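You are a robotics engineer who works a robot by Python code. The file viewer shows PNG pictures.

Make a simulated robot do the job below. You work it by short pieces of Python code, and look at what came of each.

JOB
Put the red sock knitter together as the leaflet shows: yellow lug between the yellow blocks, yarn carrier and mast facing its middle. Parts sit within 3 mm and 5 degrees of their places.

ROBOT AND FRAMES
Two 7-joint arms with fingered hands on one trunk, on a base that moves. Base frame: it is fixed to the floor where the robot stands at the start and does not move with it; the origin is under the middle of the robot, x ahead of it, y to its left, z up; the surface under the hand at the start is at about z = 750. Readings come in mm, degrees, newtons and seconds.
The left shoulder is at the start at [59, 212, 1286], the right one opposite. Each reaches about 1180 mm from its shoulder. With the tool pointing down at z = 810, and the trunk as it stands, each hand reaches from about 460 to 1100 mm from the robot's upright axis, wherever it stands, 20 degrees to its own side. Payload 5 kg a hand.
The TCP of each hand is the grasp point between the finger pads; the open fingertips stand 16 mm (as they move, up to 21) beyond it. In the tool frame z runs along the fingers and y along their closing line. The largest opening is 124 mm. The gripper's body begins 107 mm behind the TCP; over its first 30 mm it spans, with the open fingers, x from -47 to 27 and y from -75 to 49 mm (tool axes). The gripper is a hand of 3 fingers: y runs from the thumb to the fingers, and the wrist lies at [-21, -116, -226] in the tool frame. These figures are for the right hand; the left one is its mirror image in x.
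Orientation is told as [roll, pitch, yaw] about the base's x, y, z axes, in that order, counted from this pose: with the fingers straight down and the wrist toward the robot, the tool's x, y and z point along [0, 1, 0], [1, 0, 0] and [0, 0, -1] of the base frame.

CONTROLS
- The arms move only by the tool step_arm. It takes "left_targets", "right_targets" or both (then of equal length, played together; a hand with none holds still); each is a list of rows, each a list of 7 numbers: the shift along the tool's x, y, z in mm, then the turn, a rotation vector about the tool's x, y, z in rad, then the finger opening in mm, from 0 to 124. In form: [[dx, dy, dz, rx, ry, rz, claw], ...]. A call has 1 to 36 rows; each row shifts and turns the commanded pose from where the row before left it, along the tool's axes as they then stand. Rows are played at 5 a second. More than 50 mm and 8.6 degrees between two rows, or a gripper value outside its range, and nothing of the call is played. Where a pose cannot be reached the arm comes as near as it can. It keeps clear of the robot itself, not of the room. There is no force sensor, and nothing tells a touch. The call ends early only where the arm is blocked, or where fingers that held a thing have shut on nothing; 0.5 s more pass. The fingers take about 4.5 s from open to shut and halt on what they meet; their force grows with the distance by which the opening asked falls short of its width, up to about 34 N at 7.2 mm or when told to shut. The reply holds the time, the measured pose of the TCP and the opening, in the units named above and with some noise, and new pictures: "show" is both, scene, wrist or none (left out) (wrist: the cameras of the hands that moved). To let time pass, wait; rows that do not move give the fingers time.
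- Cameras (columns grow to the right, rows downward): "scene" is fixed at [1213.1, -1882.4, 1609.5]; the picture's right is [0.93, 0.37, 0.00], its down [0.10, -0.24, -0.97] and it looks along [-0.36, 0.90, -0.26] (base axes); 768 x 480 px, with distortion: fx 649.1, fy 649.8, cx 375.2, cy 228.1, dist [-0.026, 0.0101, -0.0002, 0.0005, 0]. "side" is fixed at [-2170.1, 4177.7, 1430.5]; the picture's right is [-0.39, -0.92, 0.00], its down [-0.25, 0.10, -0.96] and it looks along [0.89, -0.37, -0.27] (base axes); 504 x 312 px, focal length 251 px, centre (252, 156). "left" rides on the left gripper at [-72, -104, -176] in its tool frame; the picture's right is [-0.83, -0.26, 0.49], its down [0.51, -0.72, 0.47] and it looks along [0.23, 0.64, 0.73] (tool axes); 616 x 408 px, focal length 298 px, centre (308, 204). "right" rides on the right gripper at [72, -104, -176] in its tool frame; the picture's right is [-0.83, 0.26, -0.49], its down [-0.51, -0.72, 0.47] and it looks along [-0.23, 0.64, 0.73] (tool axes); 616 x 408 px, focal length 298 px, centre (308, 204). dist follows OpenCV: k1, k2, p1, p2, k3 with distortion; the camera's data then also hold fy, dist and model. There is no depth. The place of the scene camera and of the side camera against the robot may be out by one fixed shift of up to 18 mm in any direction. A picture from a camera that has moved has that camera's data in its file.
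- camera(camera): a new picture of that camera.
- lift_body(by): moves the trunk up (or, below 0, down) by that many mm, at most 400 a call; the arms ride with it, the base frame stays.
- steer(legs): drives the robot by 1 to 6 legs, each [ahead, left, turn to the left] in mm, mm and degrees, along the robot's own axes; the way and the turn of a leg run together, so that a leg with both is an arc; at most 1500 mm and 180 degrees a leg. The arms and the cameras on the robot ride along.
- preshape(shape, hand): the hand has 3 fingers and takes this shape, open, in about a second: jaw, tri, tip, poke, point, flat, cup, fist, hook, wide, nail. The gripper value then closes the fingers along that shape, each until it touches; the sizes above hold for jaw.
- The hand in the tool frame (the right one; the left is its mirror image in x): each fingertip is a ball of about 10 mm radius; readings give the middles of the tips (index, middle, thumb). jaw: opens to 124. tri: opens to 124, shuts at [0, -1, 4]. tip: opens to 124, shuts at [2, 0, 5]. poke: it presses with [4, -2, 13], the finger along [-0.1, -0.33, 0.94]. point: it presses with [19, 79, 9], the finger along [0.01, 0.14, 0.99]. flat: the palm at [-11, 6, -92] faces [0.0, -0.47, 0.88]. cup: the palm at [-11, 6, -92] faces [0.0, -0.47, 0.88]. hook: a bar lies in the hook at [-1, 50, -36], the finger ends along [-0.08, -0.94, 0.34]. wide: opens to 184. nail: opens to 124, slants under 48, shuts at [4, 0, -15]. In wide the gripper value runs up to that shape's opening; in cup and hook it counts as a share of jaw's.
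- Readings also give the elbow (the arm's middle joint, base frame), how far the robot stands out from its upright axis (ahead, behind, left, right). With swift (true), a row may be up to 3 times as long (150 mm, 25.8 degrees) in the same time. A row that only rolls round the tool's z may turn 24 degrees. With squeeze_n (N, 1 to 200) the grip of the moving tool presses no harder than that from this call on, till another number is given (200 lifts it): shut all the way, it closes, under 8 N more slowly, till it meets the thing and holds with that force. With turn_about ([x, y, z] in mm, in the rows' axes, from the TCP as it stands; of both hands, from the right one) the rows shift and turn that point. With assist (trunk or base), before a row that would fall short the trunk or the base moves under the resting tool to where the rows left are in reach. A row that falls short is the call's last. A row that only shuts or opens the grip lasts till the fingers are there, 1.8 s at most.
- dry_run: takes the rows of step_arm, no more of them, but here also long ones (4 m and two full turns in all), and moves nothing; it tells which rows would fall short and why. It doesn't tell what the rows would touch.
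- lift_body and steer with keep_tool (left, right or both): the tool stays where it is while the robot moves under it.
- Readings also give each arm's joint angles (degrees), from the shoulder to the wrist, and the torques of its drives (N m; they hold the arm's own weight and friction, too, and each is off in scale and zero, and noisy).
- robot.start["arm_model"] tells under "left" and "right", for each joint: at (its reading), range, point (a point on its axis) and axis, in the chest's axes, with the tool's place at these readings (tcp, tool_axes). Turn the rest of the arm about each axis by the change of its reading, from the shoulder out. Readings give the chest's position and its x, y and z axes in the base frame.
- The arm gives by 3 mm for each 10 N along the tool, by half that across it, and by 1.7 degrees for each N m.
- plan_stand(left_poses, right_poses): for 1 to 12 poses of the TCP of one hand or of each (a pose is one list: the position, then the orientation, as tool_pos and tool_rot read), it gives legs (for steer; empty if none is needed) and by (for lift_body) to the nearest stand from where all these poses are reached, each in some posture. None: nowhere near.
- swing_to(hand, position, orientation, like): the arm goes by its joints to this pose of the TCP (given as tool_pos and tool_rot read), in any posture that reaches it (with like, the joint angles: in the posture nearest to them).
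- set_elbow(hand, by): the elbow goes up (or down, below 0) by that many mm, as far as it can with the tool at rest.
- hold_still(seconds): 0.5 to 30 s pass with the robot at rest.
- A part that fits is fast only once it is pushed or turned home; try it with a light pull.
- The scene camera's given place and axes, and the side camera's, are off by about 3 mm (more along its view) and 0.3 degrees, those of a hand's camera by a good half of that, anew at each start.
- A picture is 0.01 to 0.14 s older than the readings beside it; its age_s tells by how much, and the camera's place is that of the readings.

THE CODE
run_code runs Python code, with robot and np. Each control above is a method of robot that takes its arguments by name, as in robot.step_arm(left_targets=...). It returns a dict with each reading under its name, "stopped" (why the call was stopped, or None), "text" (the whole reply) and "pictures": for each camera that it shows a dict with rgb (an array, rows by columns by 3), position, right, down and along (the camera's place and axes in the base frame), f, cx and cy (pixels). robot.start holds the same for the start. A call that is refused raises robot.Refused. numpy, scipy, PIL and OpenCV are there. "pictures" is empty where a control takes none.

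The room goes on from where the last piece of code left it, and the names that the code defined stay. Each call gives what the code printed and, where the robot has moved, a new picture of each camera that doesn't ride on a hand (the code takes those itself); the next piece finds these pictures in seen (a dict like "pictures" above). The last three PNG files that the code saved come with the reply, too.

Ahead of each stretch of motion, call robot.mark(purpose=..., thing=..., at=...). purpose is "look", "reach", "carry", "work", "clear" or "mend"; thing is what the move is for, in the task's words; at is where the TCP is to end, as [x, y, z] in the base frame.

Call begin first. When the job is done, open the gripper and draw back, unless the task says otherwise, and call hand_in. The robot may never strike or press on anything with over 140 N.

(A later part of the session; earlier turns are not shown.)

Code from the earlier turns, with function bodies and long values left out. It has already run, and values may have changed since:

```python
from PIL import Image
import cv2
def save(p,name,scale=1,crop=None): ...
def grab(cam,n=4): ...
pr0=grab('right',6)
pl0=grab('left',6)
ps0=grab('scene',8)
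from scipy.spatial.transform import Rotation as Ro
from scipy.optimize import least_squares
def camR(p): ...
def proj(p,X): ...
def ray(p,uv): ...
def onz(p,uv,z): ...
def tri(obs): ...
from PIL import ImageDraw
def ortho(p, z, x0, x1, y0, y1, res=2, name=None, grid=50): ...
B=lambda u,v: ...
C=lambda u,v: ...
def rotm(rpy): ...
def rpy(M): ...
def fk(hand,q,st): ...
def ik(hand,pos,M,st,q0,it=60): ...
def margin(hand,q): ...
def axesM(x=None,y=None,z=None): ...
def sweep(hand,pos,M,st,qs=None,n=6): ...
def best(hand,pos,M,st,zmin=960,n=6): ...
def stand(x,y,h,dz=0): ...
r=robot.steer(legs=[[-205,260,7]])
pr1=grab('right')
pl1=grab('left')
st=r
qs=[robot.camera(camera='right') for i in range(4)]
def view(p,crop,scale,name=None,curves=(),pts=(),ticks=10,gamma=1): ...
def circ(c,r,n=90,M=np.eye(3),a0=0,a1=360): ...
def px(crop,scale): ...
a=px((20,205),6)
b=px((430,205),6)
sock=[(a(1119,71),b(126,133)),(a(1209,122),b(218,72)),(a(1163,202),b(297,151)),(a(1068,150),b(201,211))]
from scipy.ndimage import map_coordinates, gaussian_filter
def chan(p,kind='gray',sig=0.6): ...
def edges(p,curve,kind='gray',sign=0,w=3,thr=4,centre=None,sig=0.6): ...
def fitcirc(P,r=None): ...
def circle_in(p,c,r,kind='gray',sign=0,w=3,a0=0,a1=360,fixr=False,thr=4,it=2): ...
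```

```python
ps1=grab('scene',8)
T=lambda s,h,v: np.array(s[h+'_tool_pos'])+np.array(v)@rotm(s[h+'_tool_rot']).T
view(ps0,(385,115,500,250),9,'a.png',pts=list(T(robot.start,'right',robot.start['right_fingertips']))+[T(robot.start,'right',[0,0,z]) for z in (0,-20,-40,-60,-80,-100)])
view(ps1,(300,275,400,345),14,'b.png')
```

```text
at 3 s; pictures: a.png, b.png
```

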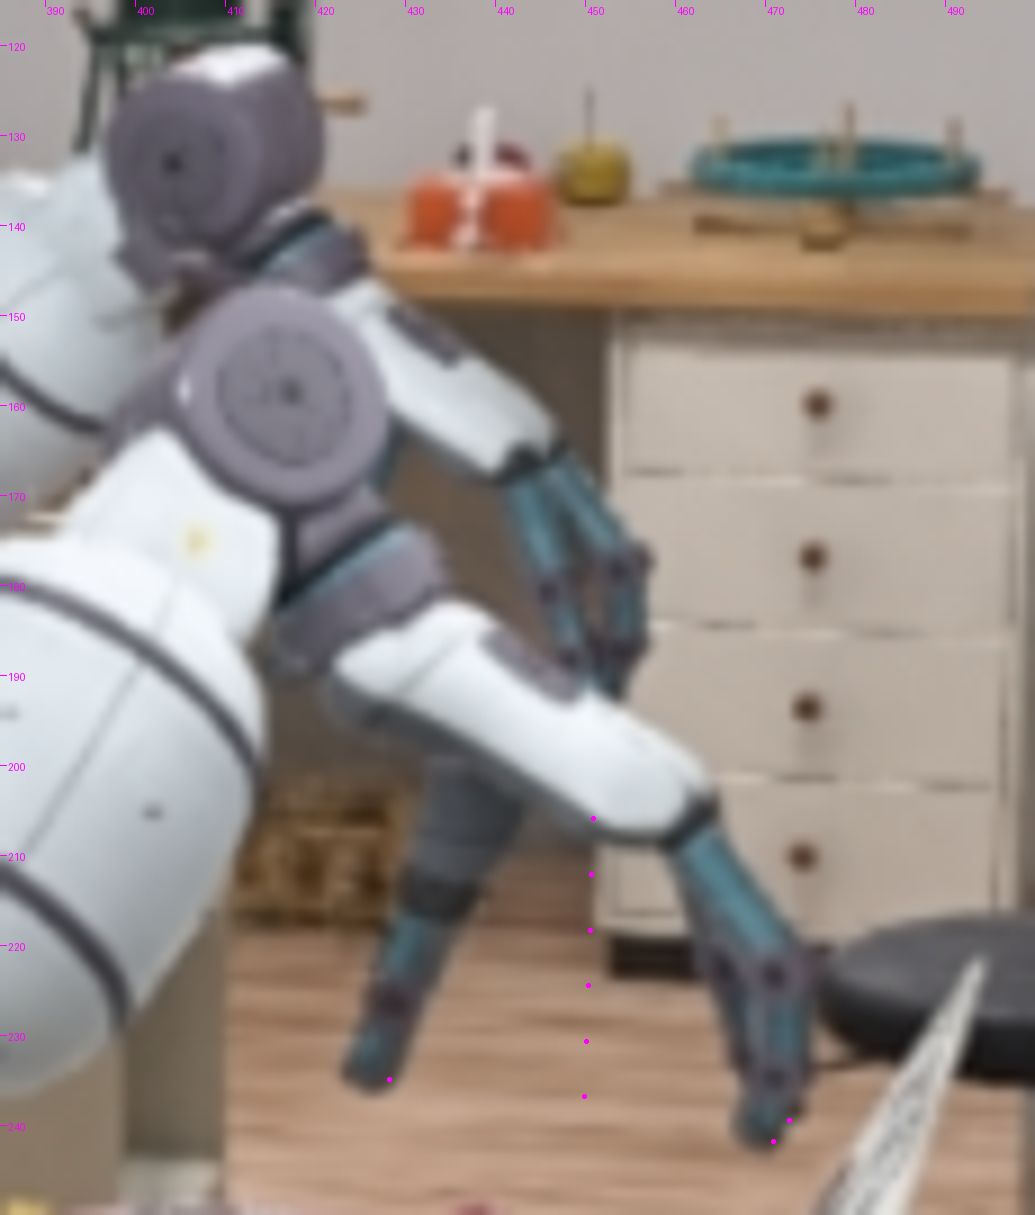

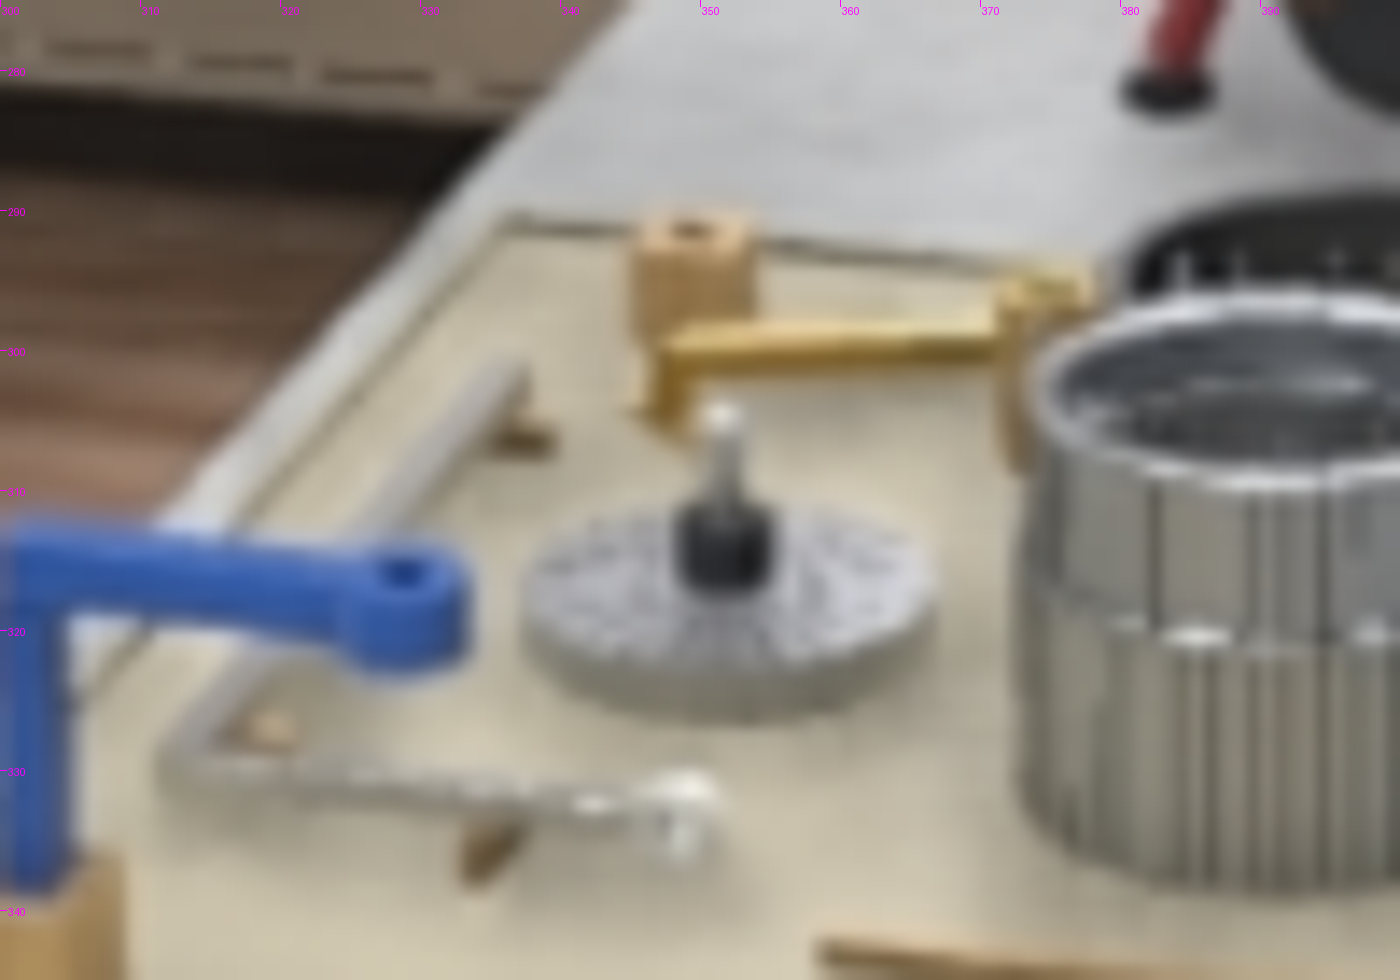

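```python
from scipy.spatial.transform import Slerp
from scipy.ndimage import uniform_filter1d
cmd={h:[np.array(st[h+'_tool_pos']),rotm([0,0,6.85]),124.] for h in ('left','right')}
LOG=[]
def path(hand,wps,v=45,w=7.5,blend=40,acc=14):
    # wps: list of (pos, M or None, claw or None); a smooth path through them with eased ends
    p0,M0,c0=cmd[hand]; Ps=[p0]; Ms=[M0]; Cs=[c0]
    for wp in wps:
        wp=list(wp)+[None]*(3-len(wp))
        Ps.append(Ps[-1] if wp[0] is None else np.array(wp[0],float)); Ms.append(Ms[-1] if wp[1] is None else wp[1]); Cs.append(Cs[-1] if wp[2] is None else wp[2])
    Ps=np.array(Ps); Rs=Ro.from_matrix(np.array(Ms))
    seg=np.maximum(np.maximum(np.linalg.norm(np.diff(Ps,axis=0),axis=1),np.degrees((Rs[:-1].inv()*Rs[1:]).magnitude())*v/w),1e-3)
    S=np.r_[0,np.cumsum(seg)]; N=2001; s=np.linspace(0,S[-1],N)
    Q=Slerp(S,Rs)(s).as_quat()
    for i in range(1,N):
        if Q[i]@Q[i-1]<0: Q[i]*=-1
    D=np.c_[np.stack([np.interp(s,S,Ps[:,k]) for k in range(3)],1),Q,np.interp(s,S,Cs)]
    if len(wps)>1 and blend>0:
        k=int(min(blend,seg[0],seg[-1])/S[-1]*(N-1))
        if k>1:
            E=np.vstack([2*D[0]-D[k:0:-1],D,2*D[-1]-D[-2:-k-2:-1]]); D=uniform_filter1d(E,2*k+1,axis=0)[k:-k]
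    a=min(acc,v); n=1
    while True:
        prof=np.minimum(np.minimum(np.arange(1,n+1),np.arange(n,0,-1))*a,v).astype(float)
        if prof.sum()>=S[-1]: break
        n+=1
    u=np.cumsum(prof)/prof.sum()*S[-1]
    O=np.stack([np.interp(u,s,D[:,k]) for k in range(8)],1)
    return [(o[:3],Ro.from_quat(o[3:7]).as_matrix(),o[7]) for o in O]
def torows(hand,poses):
    p,M,c=cmd[hand]; rows=[]
    for q,N,c in poses:
        rows.append([float(x) for x in np.r_[M.T@(q-p),Ro.from_matrix(M.T@N).as_rotvec(),round(max(c,0),3)]]); p,M=q,N
    return rows
def report(hand):
    p=np.array(st[hand+'_tool_pos']); print(hand,'t',st['t'],'stopped',st['stopped'],'pos',p,'err',p-cmd[hand][0],'rot',st[hand+'_tool_rot'],'roterr',np.degrees(Ro.from_matrix(rotm(st[hand+'_tool_rot'])@cmd[hand][1].T).as_rotvec()),'w',st[hand+'_width'])
    print('   tips',st[hand+'_fingertips'],'q',st[hand+'_joint angles'],'elbow',st[hand+'_elbow'],'tau',st[hand+'_joint torques'])
def play(hand,poses,**kw):
    global st
    rows=torows(hand,poses); r=robot.step_arm(**{hand+'_targets':rows},**kw); st=r; LOG.append(r)
    cmd[hand]=list(poses[-1])
    if r['stopped'] or 'short' in r['text']: print(r['text'])
    report(hand); return r
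def go(hand,wps,v=45,w=7.5,blend=40,acc=14,**kw):
    poses=path(hand,wps,v,w,blend,acc); d=robot.dry_run(**{hand+'_targets':torows(hand,poses)})
    if 'every row is in reach' not in d['text']: raise RuntimeError(d['text'])
    return play(hand,poses,**kw)
def dry(hand,wps,**kw):
    poses=path(hand,wps,**kw); print(len(poses),robot.dry_run(**{hand+'_targets':torows(hand,poses)})['text'])
PIC={}
def snap(name,hand='right',n=4):
    p=grab(hand,n); p['st']={k:v for k,v in st.items() if k!='pictures'}; p['hand']=hand; PIC[name]=p; return p
pr1['st']=st; pr1['hand']='right'; PIC['r1']=pr1; pr0['st']=robot.start; pr0['hand']='right'; PIC['r0']=pr0
robot.mark(purpose='reach',thing='needle cylinder',at=[540,-72,855])
go('right',[([535,-70,965],rotm([0,0,60]),124)])
pr2=snap('r2'); view(pr2,(0,0,616,408),2.4,'a.png',ticks=50)
```

```text
right t 6.0 stopped None pos [533.2 -69.7 964.7] err [-1.8  0.3 -0.3] rot [-0.1, 0.0, 60.2] roterr [-0.05 -0.09  0.2 ] w 123.6
   tips [[8.9, 71.3, 3.8], [-15.9, 71.6, 4.8], [0.5, -72.1, 1.5]] q [53.5, 50.6, -13.6, 95.2, 78.8, -83.2, -36.3] elbow [94.1, -298.8, 1036.5] tau [43.12, 20.91, 12.55, 12.27, 1.08, 0.59, 0.12]
at 6 s; pictures: scene, side, a.png
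```

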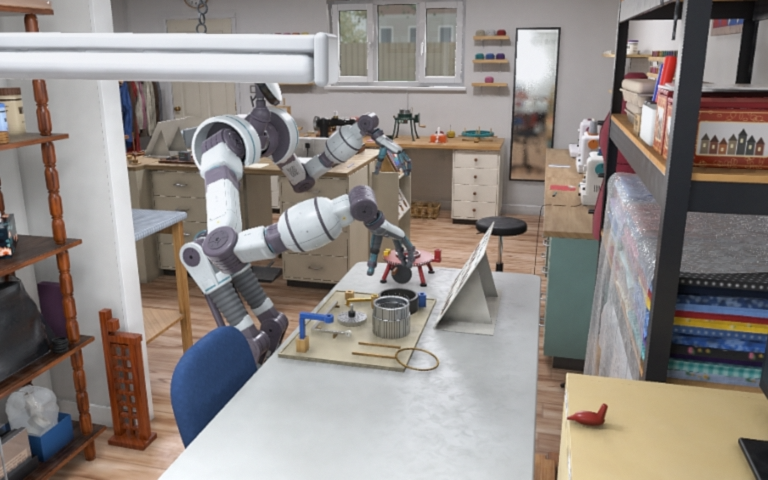

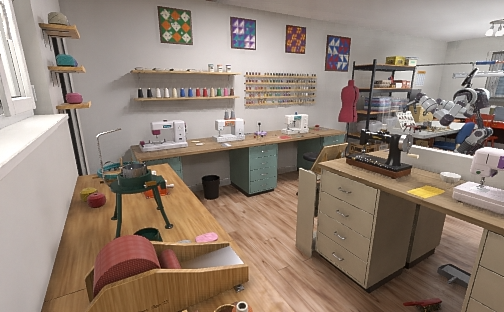

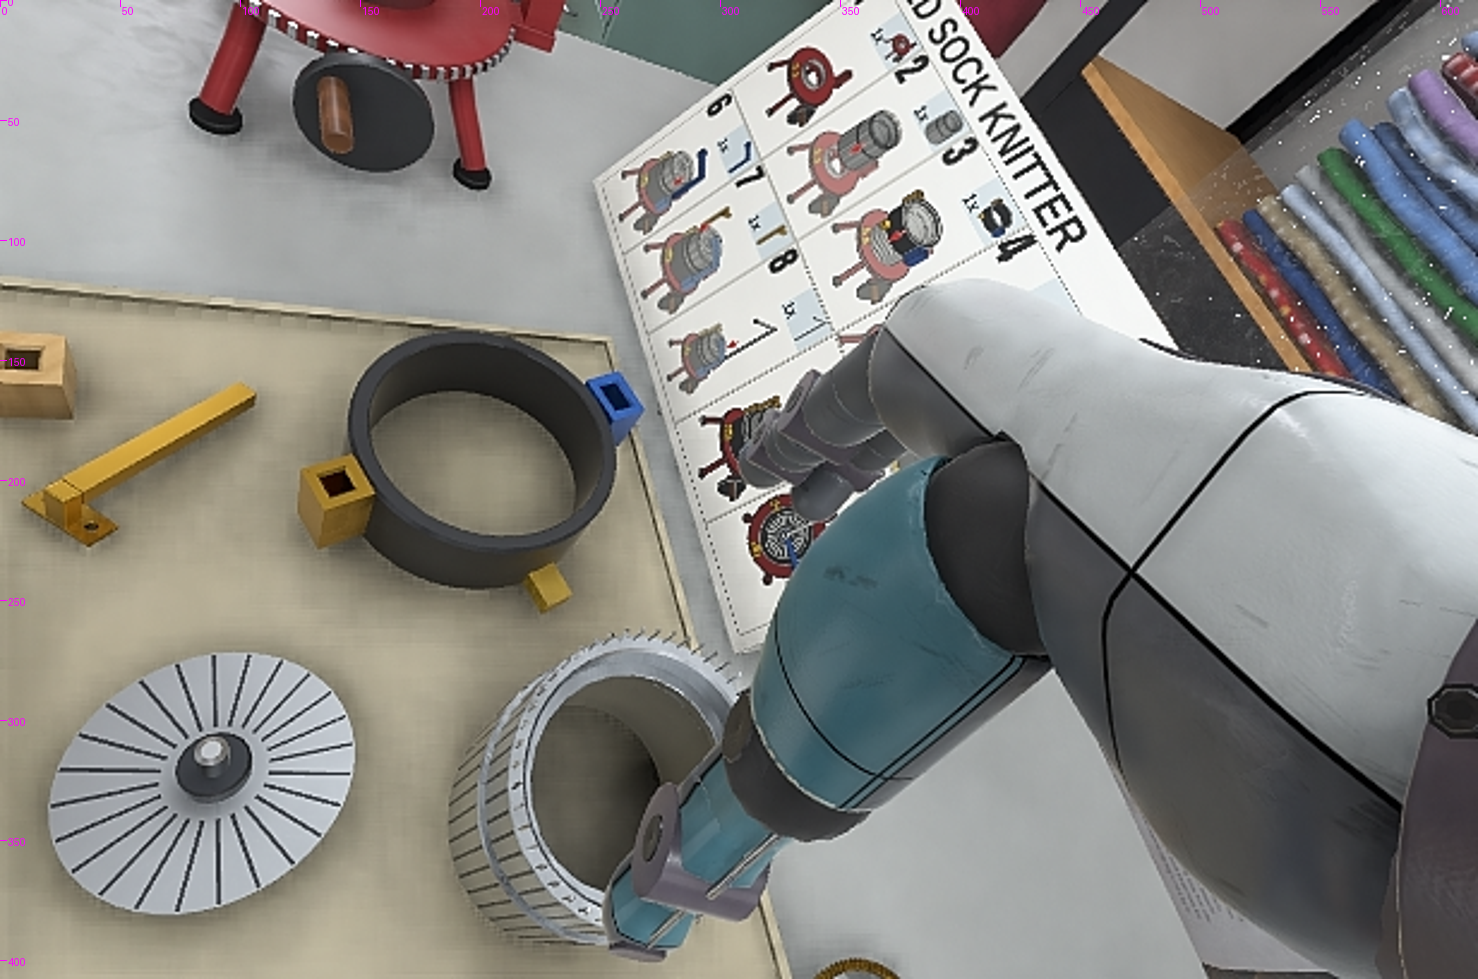

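```python
view(pr2,(170,245,340,408),8,'a.png'); view(pr2,(110,125,290,265),8,'b.png'); view(pr0,(0,325,130,408),10,'c.png')
```

```text
at 6 s; pictures: a.png, b.png, c.png
```

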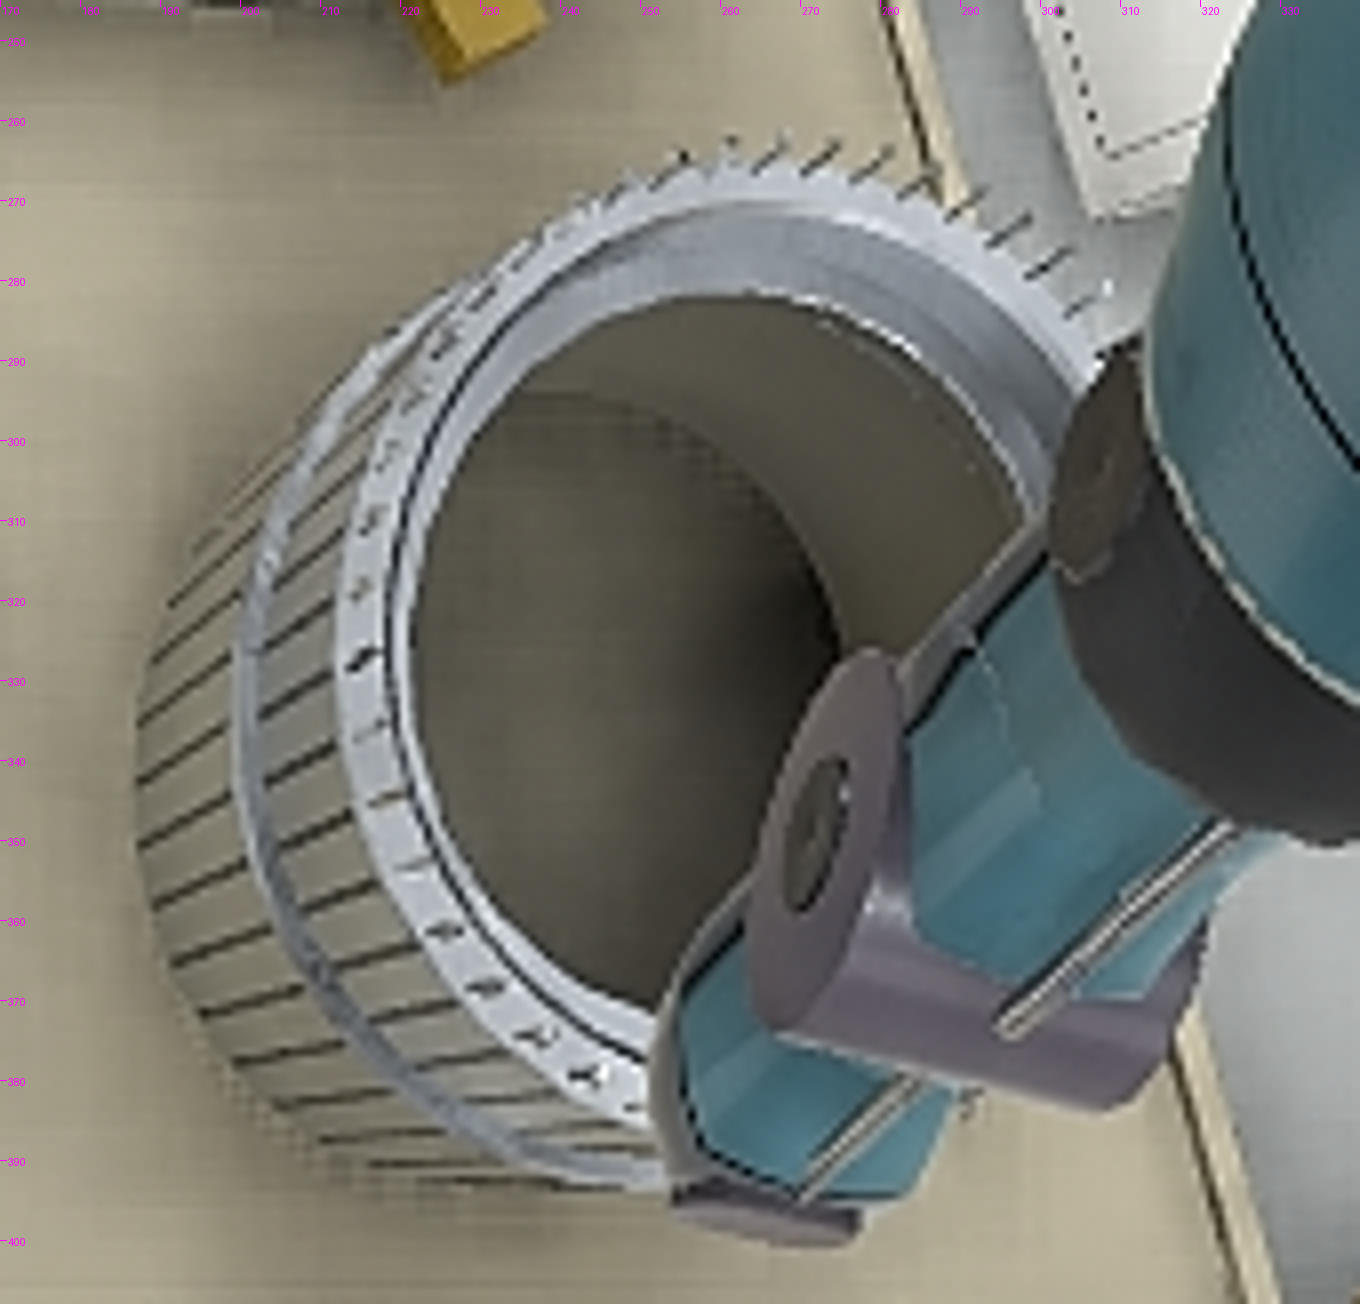

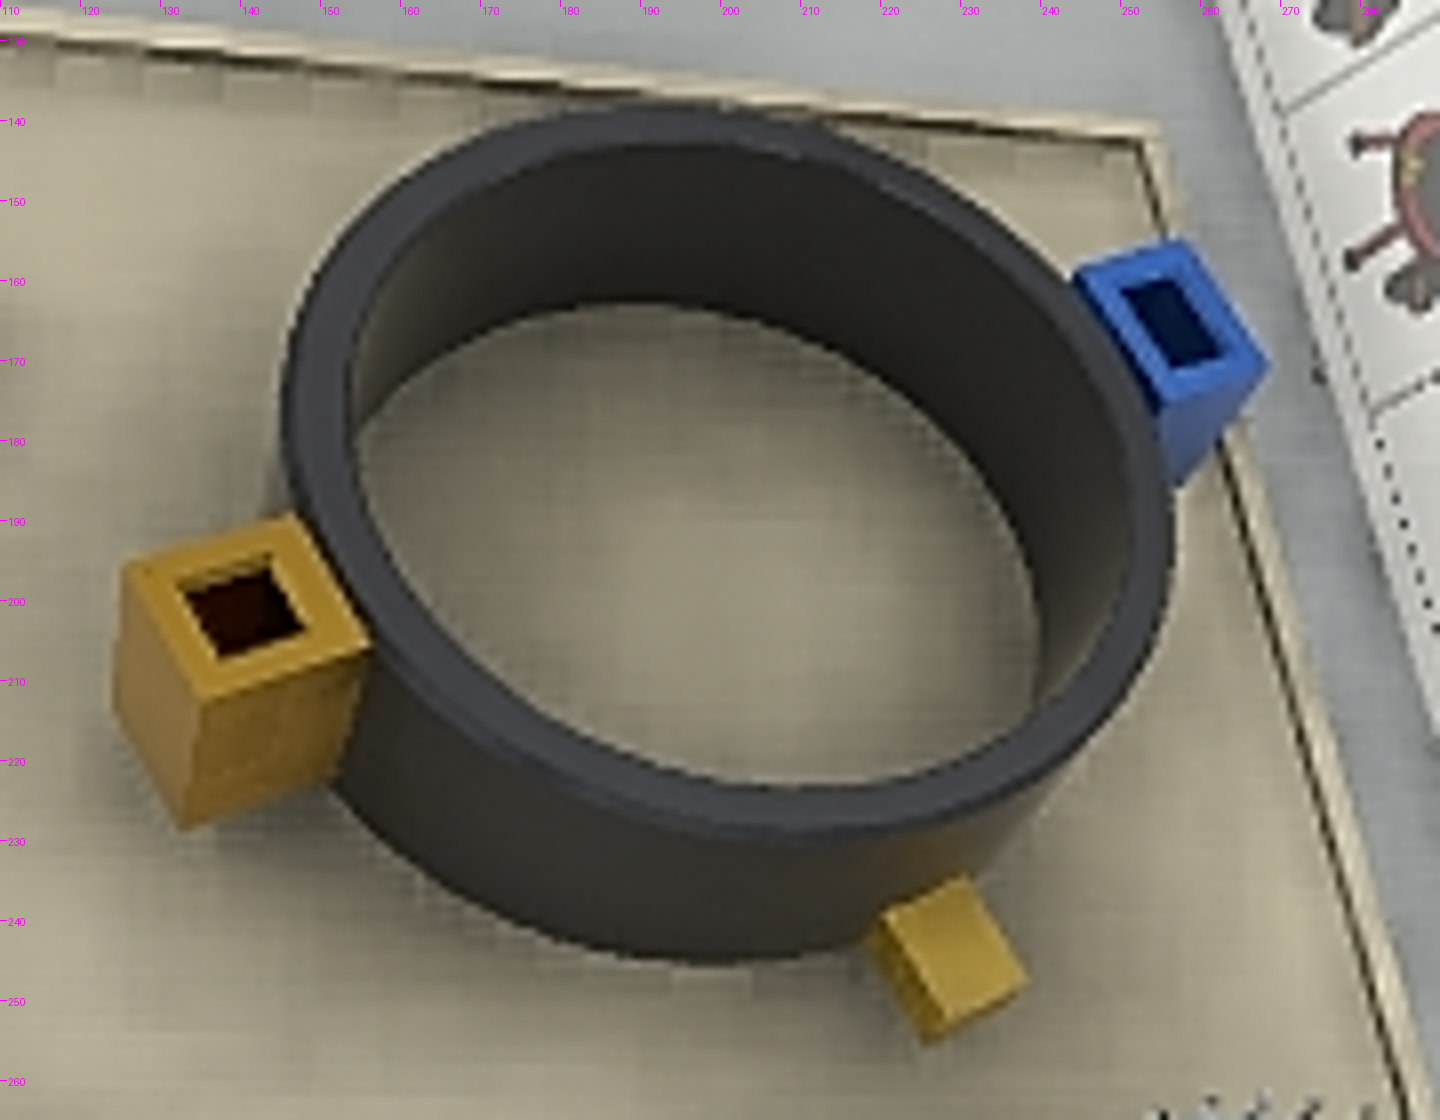

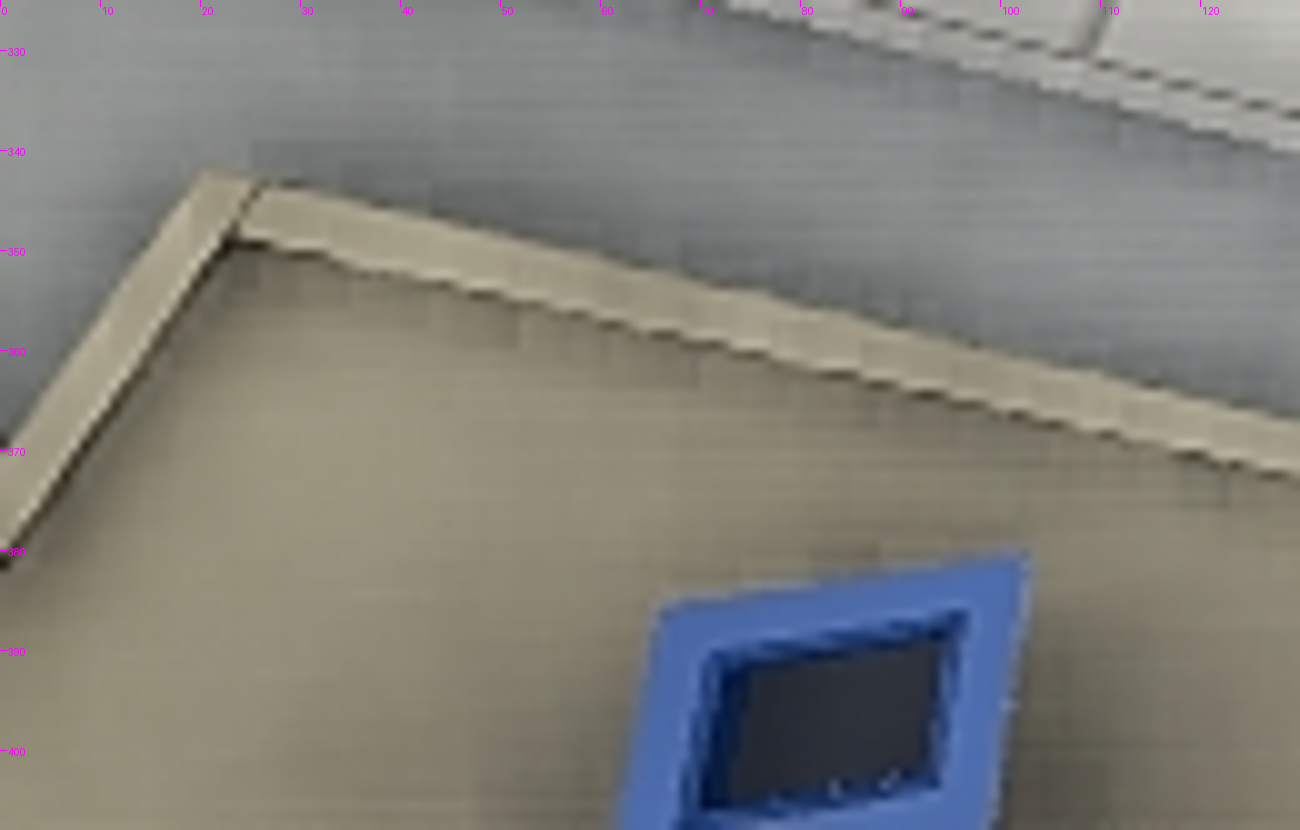

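```python
pl0['hand']='left'; pl0['st']=robot.start; PIC['l0']=pl0; pl1['hand']='left'; pl1['st']=pr1['st']; PIC['l1']=pl1
b2=px((110,125),8); c0=px((0,325),10); c1=px((280,315),6)
print('blue1',tri([(pr2,b2(1183,238)),(pr0,c0(660,603))]))
print('blue2',tri([(pr2,b2(1272,363)),(pr0,c0(1032,550))]))
print('blue3',tri([(pr2,b2(1160,402)),(pr1,c1(587,166))]))
print('tray',tri([(pr2,b2(1158,125)),(pr0,c0(205,168))]))
BL=tri([(pr1,a(1311,228)),(pr2,(594/2.4,181/2.4))]); BR=tri([(pr1,(280+820/6,315+133/6)),(pr0,(130+712/7,160+1447/7)),(pr2,(170+1090/8,245+220/8))]); print(BL,BR)
O=BL[0]; e1=BR[0]-O; e1[2]=0; e1/=np.linalg.norm(e1); e2=np.array([752.2,418.8,1019])-O; e2-=e1*(e2@e1); e2/=np.linalg.norm(e2)
def leaf(p,res=1.5):
    U,V=np.meshgrid((np.arange(int(430*res))+.5)/res-5,(np.arange(int(310*res))+.5)/res-5)
    uv=(proj(p,O+U[...,None]*e1+V[...,None]*e2)-.5).astype(np.float32)
    return gaussian_filter(cv2.remap(p['rgb'].mean(2).astype(np.float32),uv[...,0],uv[...,1],cv2.INTER_CUBIC),1.2)
def leafmatch(names,res=1.5,h=24,sr=9):
    Ls={n:leaf(PIC[n]) for n in names}; tracks=[]
    for v in range(h+sr,int(310*res)-h-sr,32):
        for u in range(h+sr,int(430*res)-h-sr,32):
            bestt=[]
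            for ref in names:
                Tm=Ls[ref][v-h:v+h,u-h:u+h]
                if Tm.min()<3 or Tm.std()<15: continue
                gy,gx=np.gradient(Tm); ev=np.linalg.eigvalsh([[np.mean(gx*gx),np.mean(gx*gy)],[np.mean(gx*gy),np.mean(gy*gy)]])
                if ev[0]<10: continue
                tr=[]
                for n in names:
                    m=cv2.matchTemplate(Ls[n][v-h-sr:v+h+sr,u-h-sr:u+h+sr],Tm,cv2.TM_CCOEFF_NORMED); j,i=np.unravel_index(m.argmax(),m.shape)
                    if m.max()<0.95 or not(0<i<2*sr and 0<j<2*sr): continue
                    di=.5*(m[j,i-1]-m[j,i+1])/(m[j,i-1]-2*m[j,i]+m[j,i+1]); dj=.5*(m[j-1,i]-m[j+1,i])/(m[j-1,i]-2*m[j,i]+m[j+1,i])
                    tr.append((n,proj(PIC[n],O+((u+i+di-sr)/res-5)*e1+((v+j+dj-sr)/res-5)*e2)))
                if len(tr)>len(bestt): bestt=tr
            if len(bestt)>1: tracks.append(bestt)
    return tracks
def adj(p,d):
    q=dict(p); M=camR(p); q['position']=p['position']+d[:3]@M; M2=Ro.from_rotvec(np.radians(d[3:6])).as_matrix().T@M; q['right'],q['down'],q['along']=M2; return q
def BA(tracks,sp=.25,sr=.04):
    names=sorted({n for t in tracks for n,_ in t}); idx={n:i for i,n in enumerate(names)}
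    obs={n:(np.array([k for k,t in enumerate(tracks) for m,_ in t if m==n]),np.array([uv for t in tracks for m,uv in t if m==n])) for n in names}
    def f(x):
        cams={n:adj(PIC[n],x[(0 if PIC[n]['hand']=='right' else 6):][:6]+x[12+6*idx[n]:][:6]) for n in names}
        A=np.zeros((len(tracks),3,3)); bb=np.zeros((len(tracks),3))
        for n in names:
            k,uv=obs[n]; v=ray(cams[n],uv); M=np.eye(3)-v[:,:,None]*v[:,None,:]; A[k]+=M; bb[k]+=M@cams[n]['position']
        X=np.linalg.solve(A,bb[...,None])[...,0]
        e=np.concatenate([(proj(cams[n],X[obs[n][0]])-obs[n][1]).ravel() for n in names])/.15
        e=np.sign(e)*np.sqrt(4*np.log1p(e*e/4))
        return np.r_[e,x[:12]/np.tile([1.7]*3+[.17]*3,2),x[12:]/np.tile([sp]*3+[sr]*3,len(names))]
    o=least_squares(f,np.zeros(12+6*len(names)),diff_step=None); cov=np.linalg.inv(o.jac.T@o.jac)
    print('right',o.x[:6],'+-',np.sqrt(np.diag(cov))[:6]); print('left',o.x[6:12],'+-',np.sqrt(np.diag(cov))[6:12]); print('rms px',np.sqrt(np.mean(o.fun[:-12-6*len(names)]**2))*.15)
    for n in names: print(n,len(obs[n][0]),o.x[12+6*idx[n]:][:6])
    return {'right':o.x[:6],'left':o.x[6:12]},{n:o.x[12+6*idx[n]:][:6] for n in names}
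man=[[('r1',u),('l0',v)] for u,v in sock]+[[('r2',b2(1183,238)),('r0',c0(660,603))],[('r2',b2(1272,363)),('r0',c0(1032,550))],[('r2',b2(1160,402)),('r1',c1(587,166))]]
tk=leafmatch(['r0','r1','r2','l0']); CAL,DV=BA(tk+man)
for n in ['r0','r1','r2']:
    p=PIC[n]; s=p['st']; M=rotm(s['right_tool_rot']); print(M.T@(p['position']-s['right_tool_pos']),(camR(p)@M).ravel()*100)
```

```text
blue1 (array([583.24, 153.07, 807.9 ]), [[0.39, 0.3], [-0.88, 0.51]])
blue2 (array([597.19, 125.51, 809.69]), [[0.52, 0.37], [-1.03, 0.62]])
blue3 (array([574.32, 115.1 , 807.97]), [[0.46, -0.07], [-0.18, 0.37]])
tray (array([604.52, 223.63, 760.3 ]), [[0.27, 0.22], [-0.71, 0.33]])
(array([610.62, 401.58, 754.45]), [[0.05, -0.07], [-0.07, 0.01]]) (array([663.85, -14.96, 754.22]), [[-0.36, -0.05], [0.37, 0.48], [0.35, -0.24]])
right [ 1.7   0.37 -0.86 -0.05 -0.09  0.  ] +- [0.86 0.78 0.99 0.05 0.06 0.07]
left [-0.58  0.22  2.03 -0.24  0.19  0.05] +- [0.97 0.97 1.06 0.09 0.08 0.07]
rms px 0.04904006148017628
l0 110 [-0.01  0.    0.04 -0.01  0.01  0.  ]
r0 88 [ 0.1  -0.12 -0.19 -0.02  0.    0.04]
r1 49 [ 0.09  0.02 -0.04  0.04  0.03 -0.04]
r2 135 [-0.15  0.11  0.22 -0.02 -0.03  0.  ]
[  72.08 -104.37 -176.1 ] [-82.95  26.16 -49.34 -50.73 -72.24  46.99 -23.35  64.01  73.2 ]
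[  72.63 -105.18 -175.39] [-82.96  26.   -49.42 -50.67 -72.24  47.05 -23.47  64.07  73.1 ]
[  72.56 -105.57 -176.03] [-83.05  26.03 -49.25 -50.61 -72.2   47.18 -23.27  64.11  73.13]
at 6 s; pictures: none, as the robot has not moved
```

```python
def cam(n): return adj(PIC[n],CAL[PIC[n]['hand']]+DV.get(n,0))
c2=cam('r2'); c1_=cam('r1')
print('blue1',tri([(c2,b2(1183,238)),(cam('r0'),c0(660,603))]))
print('blue2',tri([(c2,b2(1272,363)),(cam('r0'),c0(1032,550))]))
print('blue3',tri([(c2,b2(1160,402)),(c1_,c1(587,166))]))
print('tray',tri([(c2,b2(1158,125)),(cam('r0'),c0(205,168))]))
a2=px((170,245),8)
def pts(f,l): return np.array([f(*q) for q in l])
E={'top_out':{'r2':pts(a2,[(336,650),(341,560),(365,460),(410,370),(345,780),(380,880),(440,980),(520,1060),(620,1120),(780,165),(900,195),(1000,255),(1080,335)]),'r1':pts(c1,[(1098,520),(1103,460),(1120,420)])},
'top_in':{'r2':pts(a2,[(386,650),(395,540),(430,420),(500,320),(600,240),(760,200),(880,220),(980,285),(1060,370),(400,790),(445,900),(520,990),(620,1055)])},
'ledge_in':{'r2':pts(a2,[(410,650),(425,520),(480,405),(590,320),(740,292),(880,330),(970,405),(1025,505),(430,800),(490,910),(570,980),(640,1010)])},
'sh_out':{'r2':pts(a2,[(232,700),(240,600),(275,490),(340,380),(243,830),(285,950),(360,1060),(450,1135),(560,1180)]),'r1':pts(c1,[(978,520),(985,460),(1005,415)])},
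'sh_in':{'r2':pts(a2,[(257,700),(268,590),(305,480),(268,820),(310,935),(380,1035),(470,1110),(570,1155)])},
'bot_out':{'r2':pts(a2,[(133,780),(142,680),(172,590),(140,870),(172,965),(232,1065),(320,1143)]),'r1':pts(c1,[(820,520),(828,465),(852,420),(900,388)])},
'bot_in':{'r2':pts(a2,[(530,393),(620,402),(710,450),(790,540),(840,640)])}}
def f(x):
    cx,cy,zb,zs,zt,rb,rt,ri,rbore,zl=x; o=[]
    for k,(z,r_) in dict(top_out=(zt,rt),top_in=(zt,ri),ledge_in=(zl,rbore),sh_out=(zs,rb),sh_in=(zs,rt),bot_out=(zb,rb)).items():
        for n,uv in E[k].items(): o+=list(np.linalg.norm(onz(cam(n),uv,z)[:,:2]-[cx,cy],axis=1)-r_)
    return np.array(o)
o=least_squares(f,[540,-75,755,815,850,59,55,50,45,840]); print(o.x,o.fun.std())
print(fitcirc(onz(c2,E['bot_in']['r2'],o.x[2])),np.linalg.norm(onz(c2,E['bot_in']['r2'],o.x[2])[:,:2]-o.x[:2],axis=1))
CYL=o.x
F={'top_out':{'r2':pts(b2,[(281,400),(305,290),(380,195),(520,120),(680,100),(830,130),(960,195),(1060,275),(1175,520),(1150,650),(1080,740),(950,815),(780,835),(600,795),(450,710),(320,550)]),'r1':pts(c1,[(360,420),(375,330),(420,235),(530,170),(640,210),(720,320),(770,450)])},
'top_in':{'r2':pts(b2,[(350,400),(370,310),(440,215),(560,155),(700,141),(850,178),(990,265),(1090,390),(1131,520),(1110,620),(1040,715),(920,772),(780,785),(620,750),(480,665),(385,540)]),'r1':pts(c1,[(392,420),(410,320),(450,245),(530,202),(630,240),(705,340),(750,460)])},
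'bot_in':{'r2':pts(b2,[(380,402),(480,330),(630,302),(780,330),(920,415),(1010,530),(1040,640)]),'r1':pts(c1,[(490,232),(560,280),(610,370),(636,500)])},
'bot_out':{'r2':pts(b2,[(345,805),(440,885),(570,945),(720,965),(840,948)]),'r1':pts(c1,[(255,420),(268,320),(310,240),(262,520)])}}
def f(x):
    cx,cy,zb,zt,ro,ri=x; o=[]
    for k,(z,r_) in dict(top_out=(zt,ro),top_in=(zt,ri),bot_in=(zb,ri),bot_out=(zb,ro)).items():
        for n,uv in F[k].items(): o+=list(np.linalg.norm(onz(cam(n),uv,z)[:,:2]-[cx,cy],axis=1)-r_)
    return np.array(o)
o=least_squares(f,[510,100,755,805,70,61]); print(o.x,o.fun.std()); CAMR=o.x
for z in (840,846):
    for n in ('r1','l0'): print(z,'plate',circle_in(cam(n),[420,433,z],96,'red',-1,6))
for z in (850,856):
    for n in ('r1','l0'): print(z,'collar',circle_in(cam(n),[420,433,z],50,'red',1,5))
for u,v in sock: print(tri([(cam('r1'),u),(cam('l0'),v)]))
```

```text
blue1 (array([582.76, 151.97, 808.44]), [[0.01, 0.01], [-0.02, 0.01]])
blue2 (array([596.69, 124.34, 810.3 ]), [[0.16, 0.11], [-0.31, 0.18]])
blue3 (array([574.32, 113.55, 808.59]), [[0.41, -0.06], [-0.16, 0.33]])
tray (array([604.08, 222.84, 760.33]), [[-0.06, -0.05], [0.16, -0.08]])
[548.63 -91.59 758.69 817.47 853.24  59.96  56.57  51.19  44.26 838.33] 0.39118412104568095
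(array([545.76, -94.71,  52.95]), np.float64(0.08), 5) [49.63 49.59 48.72 48.23 49.72]
[504.89  95.32 758.06 806.35  69.64  60.95] 0.9939243955084892
840 plate (array([422.43, 434.94, 840.  ]), np.float64(97.18), np.float64(0.15), 90)
840 plate (array([422.82, 435.3 , 840.  ]), np.float64(97.12), np.float64(0.11), 61)
846 plate (array([421.34, 434.78, 846.  ]), np.float64(95.69), np.float64(0.13), 90)
846 plate (array([422.19, 436.34, 846.  ]), np.float64(95.71), np.float64(0.09), 61)
850 collar (array([422.76, 435.1 , 850.  ]), np.float64(49.43), np.float64(0.11), 121)
850 collar (array([423.18, 435.47, 850.  ]), np.float64(49.61), np.float64(0.22), 121)
856 collar (array([421.65, 434.94, 856.  ]), np.float64(48.66), np.float64(0.11), 121)
856 collar (array([422.51, 436.56, 856.  ]), np.float64(48.88), np.float64(0.23), 121)
(array([550.28, 460.  , 874.55]), [[-0.04, 0.02], [-0.01, -0.05]])
(array([552.55, 438.04, 874.83]), [[0.08, -0.05], [0.02, 0.09]])
(array([530.37, 435.46, 874.58]), [[-0.23, 0.14], [-0.05, -0.27]])
(array([527.68, 457.37, 875.62]), [[-0.12, 0.07], [-0.02, -0.14]])
at 6 s; pictures: none, as the robot has not moved
```

```python
HM=np.zeros((408,616),np.uint8)
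cv2.fillPoly(HM,[(np.array([(600,900),(600,960),(670,970),(770,920),(790,850),(880,840),(1050,670),(1150,900),(1300,979),(1478,979),(1478,400),(1330,380),(1150,335),(990,265),(900,280),(800,365),(730,440),(745,500),(785,530),(745,680),(710,720),(640,790)])/2.4).astype(np.int32)],1)
HM=cv2.dilate(HM,np.ones((5,5),np.uint8))
def pdist(uv,poly):
    a=poly[:-1]; d=poly[1:]-a; t=np.clip(((uv[:,None]-a)*d).sum(-1)/((d*d).sum(-1)+1e-12),0,1); r=uv[:,None]-(a+t[...,None]*d); k=(r*r).sum(-1).argmin(1)
    dd=d[k]; rr=r[np.arange(len(uv)),k]; return (rr[:,0]*dd[:,1]-rr[:,1]*dd[:,0])/np.linalg.norm(dd,axis=1)
def efit(model,x0,cams,ws=(3,2,1.2),prior=None,mask=True,thr=4,show=True):
    # model(x,cam) -> list of (curve, kind, sign, centre)
    x=np.array(x0,float)
    for w in ws:
        obs=[]
        for p in cams:
            l=[]
            for cv,kind,sg,ce in model(x,p):
                e=edges(p,cv,kind,sg,w,thr,ce)
                if len(e) and mask and p.get('hand'):
                    Hm=p.get('mask',HM if p['hand']=='right' else HM[:,::-1]); e=e[Hm[e[:,1].astype(int),e[:,0].astype(int)]==0]
                l.append(e)
            obs.append(l)
        def f(x):
            o=[pdist(e,proj(p,m[0])) for p,l in zip(cams,obs) for e,m in zip(l,model(x,p)) if len(e)]
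            e=np.concatenate(o)/.3; e=np.sign(e)*np.sqrt(np.log1p(e*e))
            return e if prior is None else np.r_[e,(x-x0)/prior]
        o=least_squares(f,x); x=o.x
    if show:
        print('fit',x,'+-',np.sqrt(np.diag(np.linalg.pinv(o.jac.T@o.jac))))
        for p,l in zip(cams,obs): print('   ',[(len(e),round(float(np.median(pdist(e,proj(p,m[0])))),2),round(float(np.median(np.abs(pdist(e,proj(p,m[0]))))),2)) if len(e) else 0 for e,m in zip(l,model(x,p))])
    return x
def arc(p,c,r,side,M=np.eye(3),n=50,shrink=8):
    d=M.T@(p['position']-c); az=np.degrees(np.arctan2(d[1],d[0])); h=np.degrees(np.arccos(min(r/np.hypot(d[0],d[1]),1)))
    if side=='near': return circ(c,r,n,M,az-h+shrink,az+h-shrink)
    if side=='far': return circ(c,r,n,M,az+120,az+240)
    return circ(c,r,2*n,M)
def cylcurves(p,c,M,hs,ht,rb,rt,ri,rl,hl,bottom=True):
    up=M[:,2]; c=np.array(c,float)
    o=[(arc(p,c+ht*up,rt,'near',M),'blue',-1,c+ht*up),(arc(p,c+hl*up,rl,'all',M),'gray',1,c+hl*up),(arc(p,c+hs*up,rb,'near',M),'blue',-1,c+hs*up),(arc(p,c+hs*up,rt,'near',M),'blue',1,c+hs*up),(arc(p,c+ht*up,rt,'far',M),'blue',-1,c+ht*up)]
    if bottom: o.append((arc(p,c,rb,'near',M),'gray',0,c))
    return o
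m=lambda x,p:cylcurves(p,x[:3],np.eye(3),*x[3:])
CY=efit(m,[548.6,-91.6,758,59,95,60,56.5,51,44.3,80],[c2,c1_],prior=np.array([5,5,2,3,3,2,2,1,2,3]))
view(c2,(170,245,340,408),8,'a.png',[q[0] for q in m(CY,c2)]); view(c1_,(400,365,520,408),10,'b.png',[q[0] for q in m(CY,c1_)])
view(ps1,(360,280,430,345),14,'c.png',[q[0] for q in m(CY,ps1)])
```

```text
fit [548.94 -91.72 758.4   60.43  95.69  60.1   56.84  51.    43.85  79.19] +- [0.06 0.04 0.26 0.27 0.29 0.07 0.06 1.   0.05 0.33]
    [(43, 0.01, 0.19), (59, -0.02, 0.11), (51, 0.1, 0.19), (51, 0.07, 0.16), (9, -0.21, 0.21), (42, 0.01, 0.29)]
    [(11, 0.0, 0.1), (28, 0.19, 0.19), (20, -0.38, 0.38), (4, 0.36, 0.36), (11, -0.01, 0.11), (22, 0.08, 0.21)]
at 6 s; pictures: a.png, b.png, c.png
```

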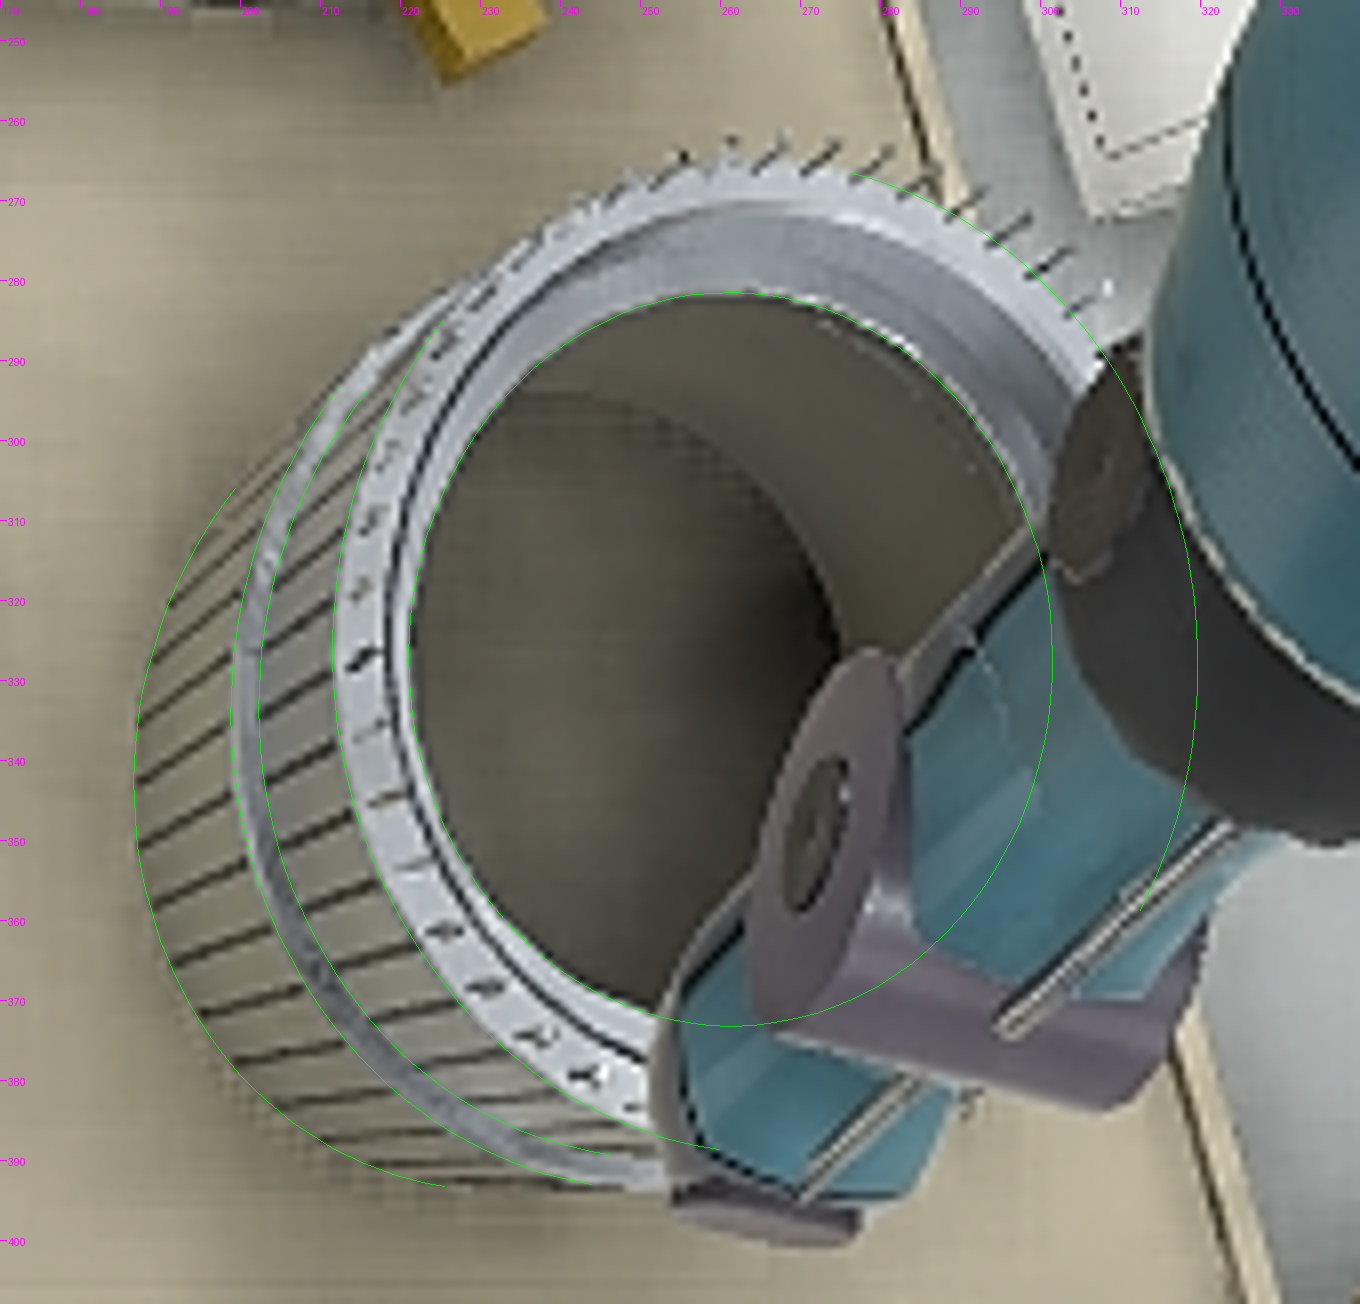

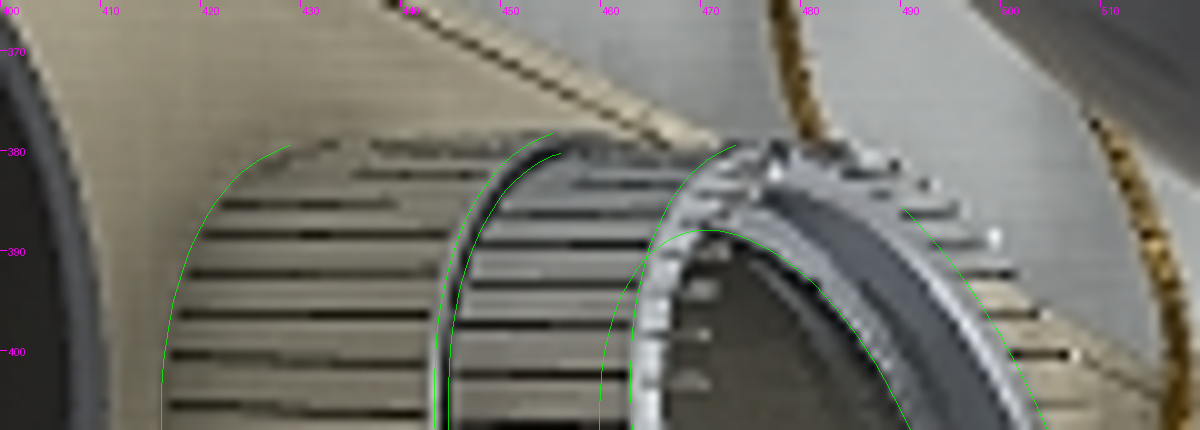

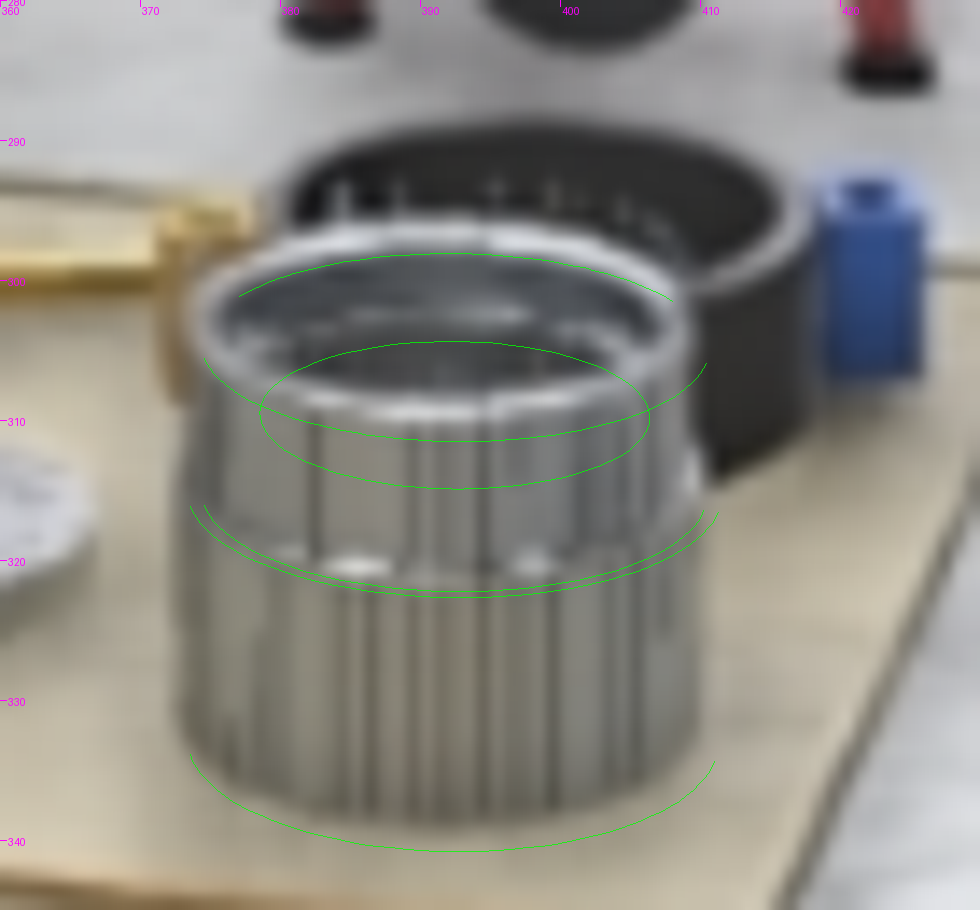

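```python
M=rotm([0,0,60]); g=np.array([548.9,-91.7,845])-M@[-1.5,1.0,0]+[1.5,0.3,0]
robot.mark(purpose='reach',thing='needle cylinder',at=g.tolist())
go('right',[(g+[0,0,55],M),(g,M)],v=28,acc=9,blend=20)
p=snap('r3'); c3=cam('r3')
def tcp_from_cam(p):
    h=p['hand']; sx=1 if h=='right' else -1
    Rc=np.array([[-.8299,.2606,-.4934],[-.5067,-.7223,.4707],[-.2336,.6406,.7314]])
    if h=='left': Rc=np.diag([-1,1,1])@Rc@np.diag([-1,1,1])
    u,s,vt=np.linalg.svd(camR(p).T@Rc); M=u@vt
    return p['position']-M@[72.3*sx,-104.4,-175.9],M
q,Mq=tcp_from_cam(p); print(q,rpy(Mq))
x3=efit(m,CY,[c3],prior=np.array([5,5,3,.1,.1,.1,.1,.1,.1,.1]))
view(c3,(0,0,616,408),2.4,'a.png',[q[0] for q in m(CY,c3)],pts=T(st,'right',st['right_fingertips']),ticks=50)
```

```text
right t 7.9 stopped None pos [546.7 -90.3 847.3] err [-1.9   1.22  2.3 ] rot [-0.2, -0.2, 60.0] roterr [ 0.07 -0.27 -0.  ] w 124.0
   tips [[8.1, 74.3, 3.1], [-15.9, 71.6, 4.8], [0.2, -73.7, 0.3]] q [48.0, 47.6, -14.6, 86.6, 76.8, -75.7, -46.2] elbow [74.2, -282.4, 1002.3] tau [34.25, 22.27, 10.36, 11.45, 0.35, -0.13, -0.13]
[545.8  -91.93 847.62] [-0.05 -0.14 59.95]
fit [549.96 -93.36 759.29  60.37  95.69  60.09  56.84  51.    43.88  79.24] +- [0.13 0.1  0.31 0.09 0.09 0.07 0.06 0.1  0.06 0.09]
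    [(30, 0.0, 0.1), (42, -0.0, 0.22), (38, -0.01, 0.15), (31, 0.01, 0.11), 0, (30, 0.0, 0.23)]
at 8 s; pictures: scene, side, a.png
```

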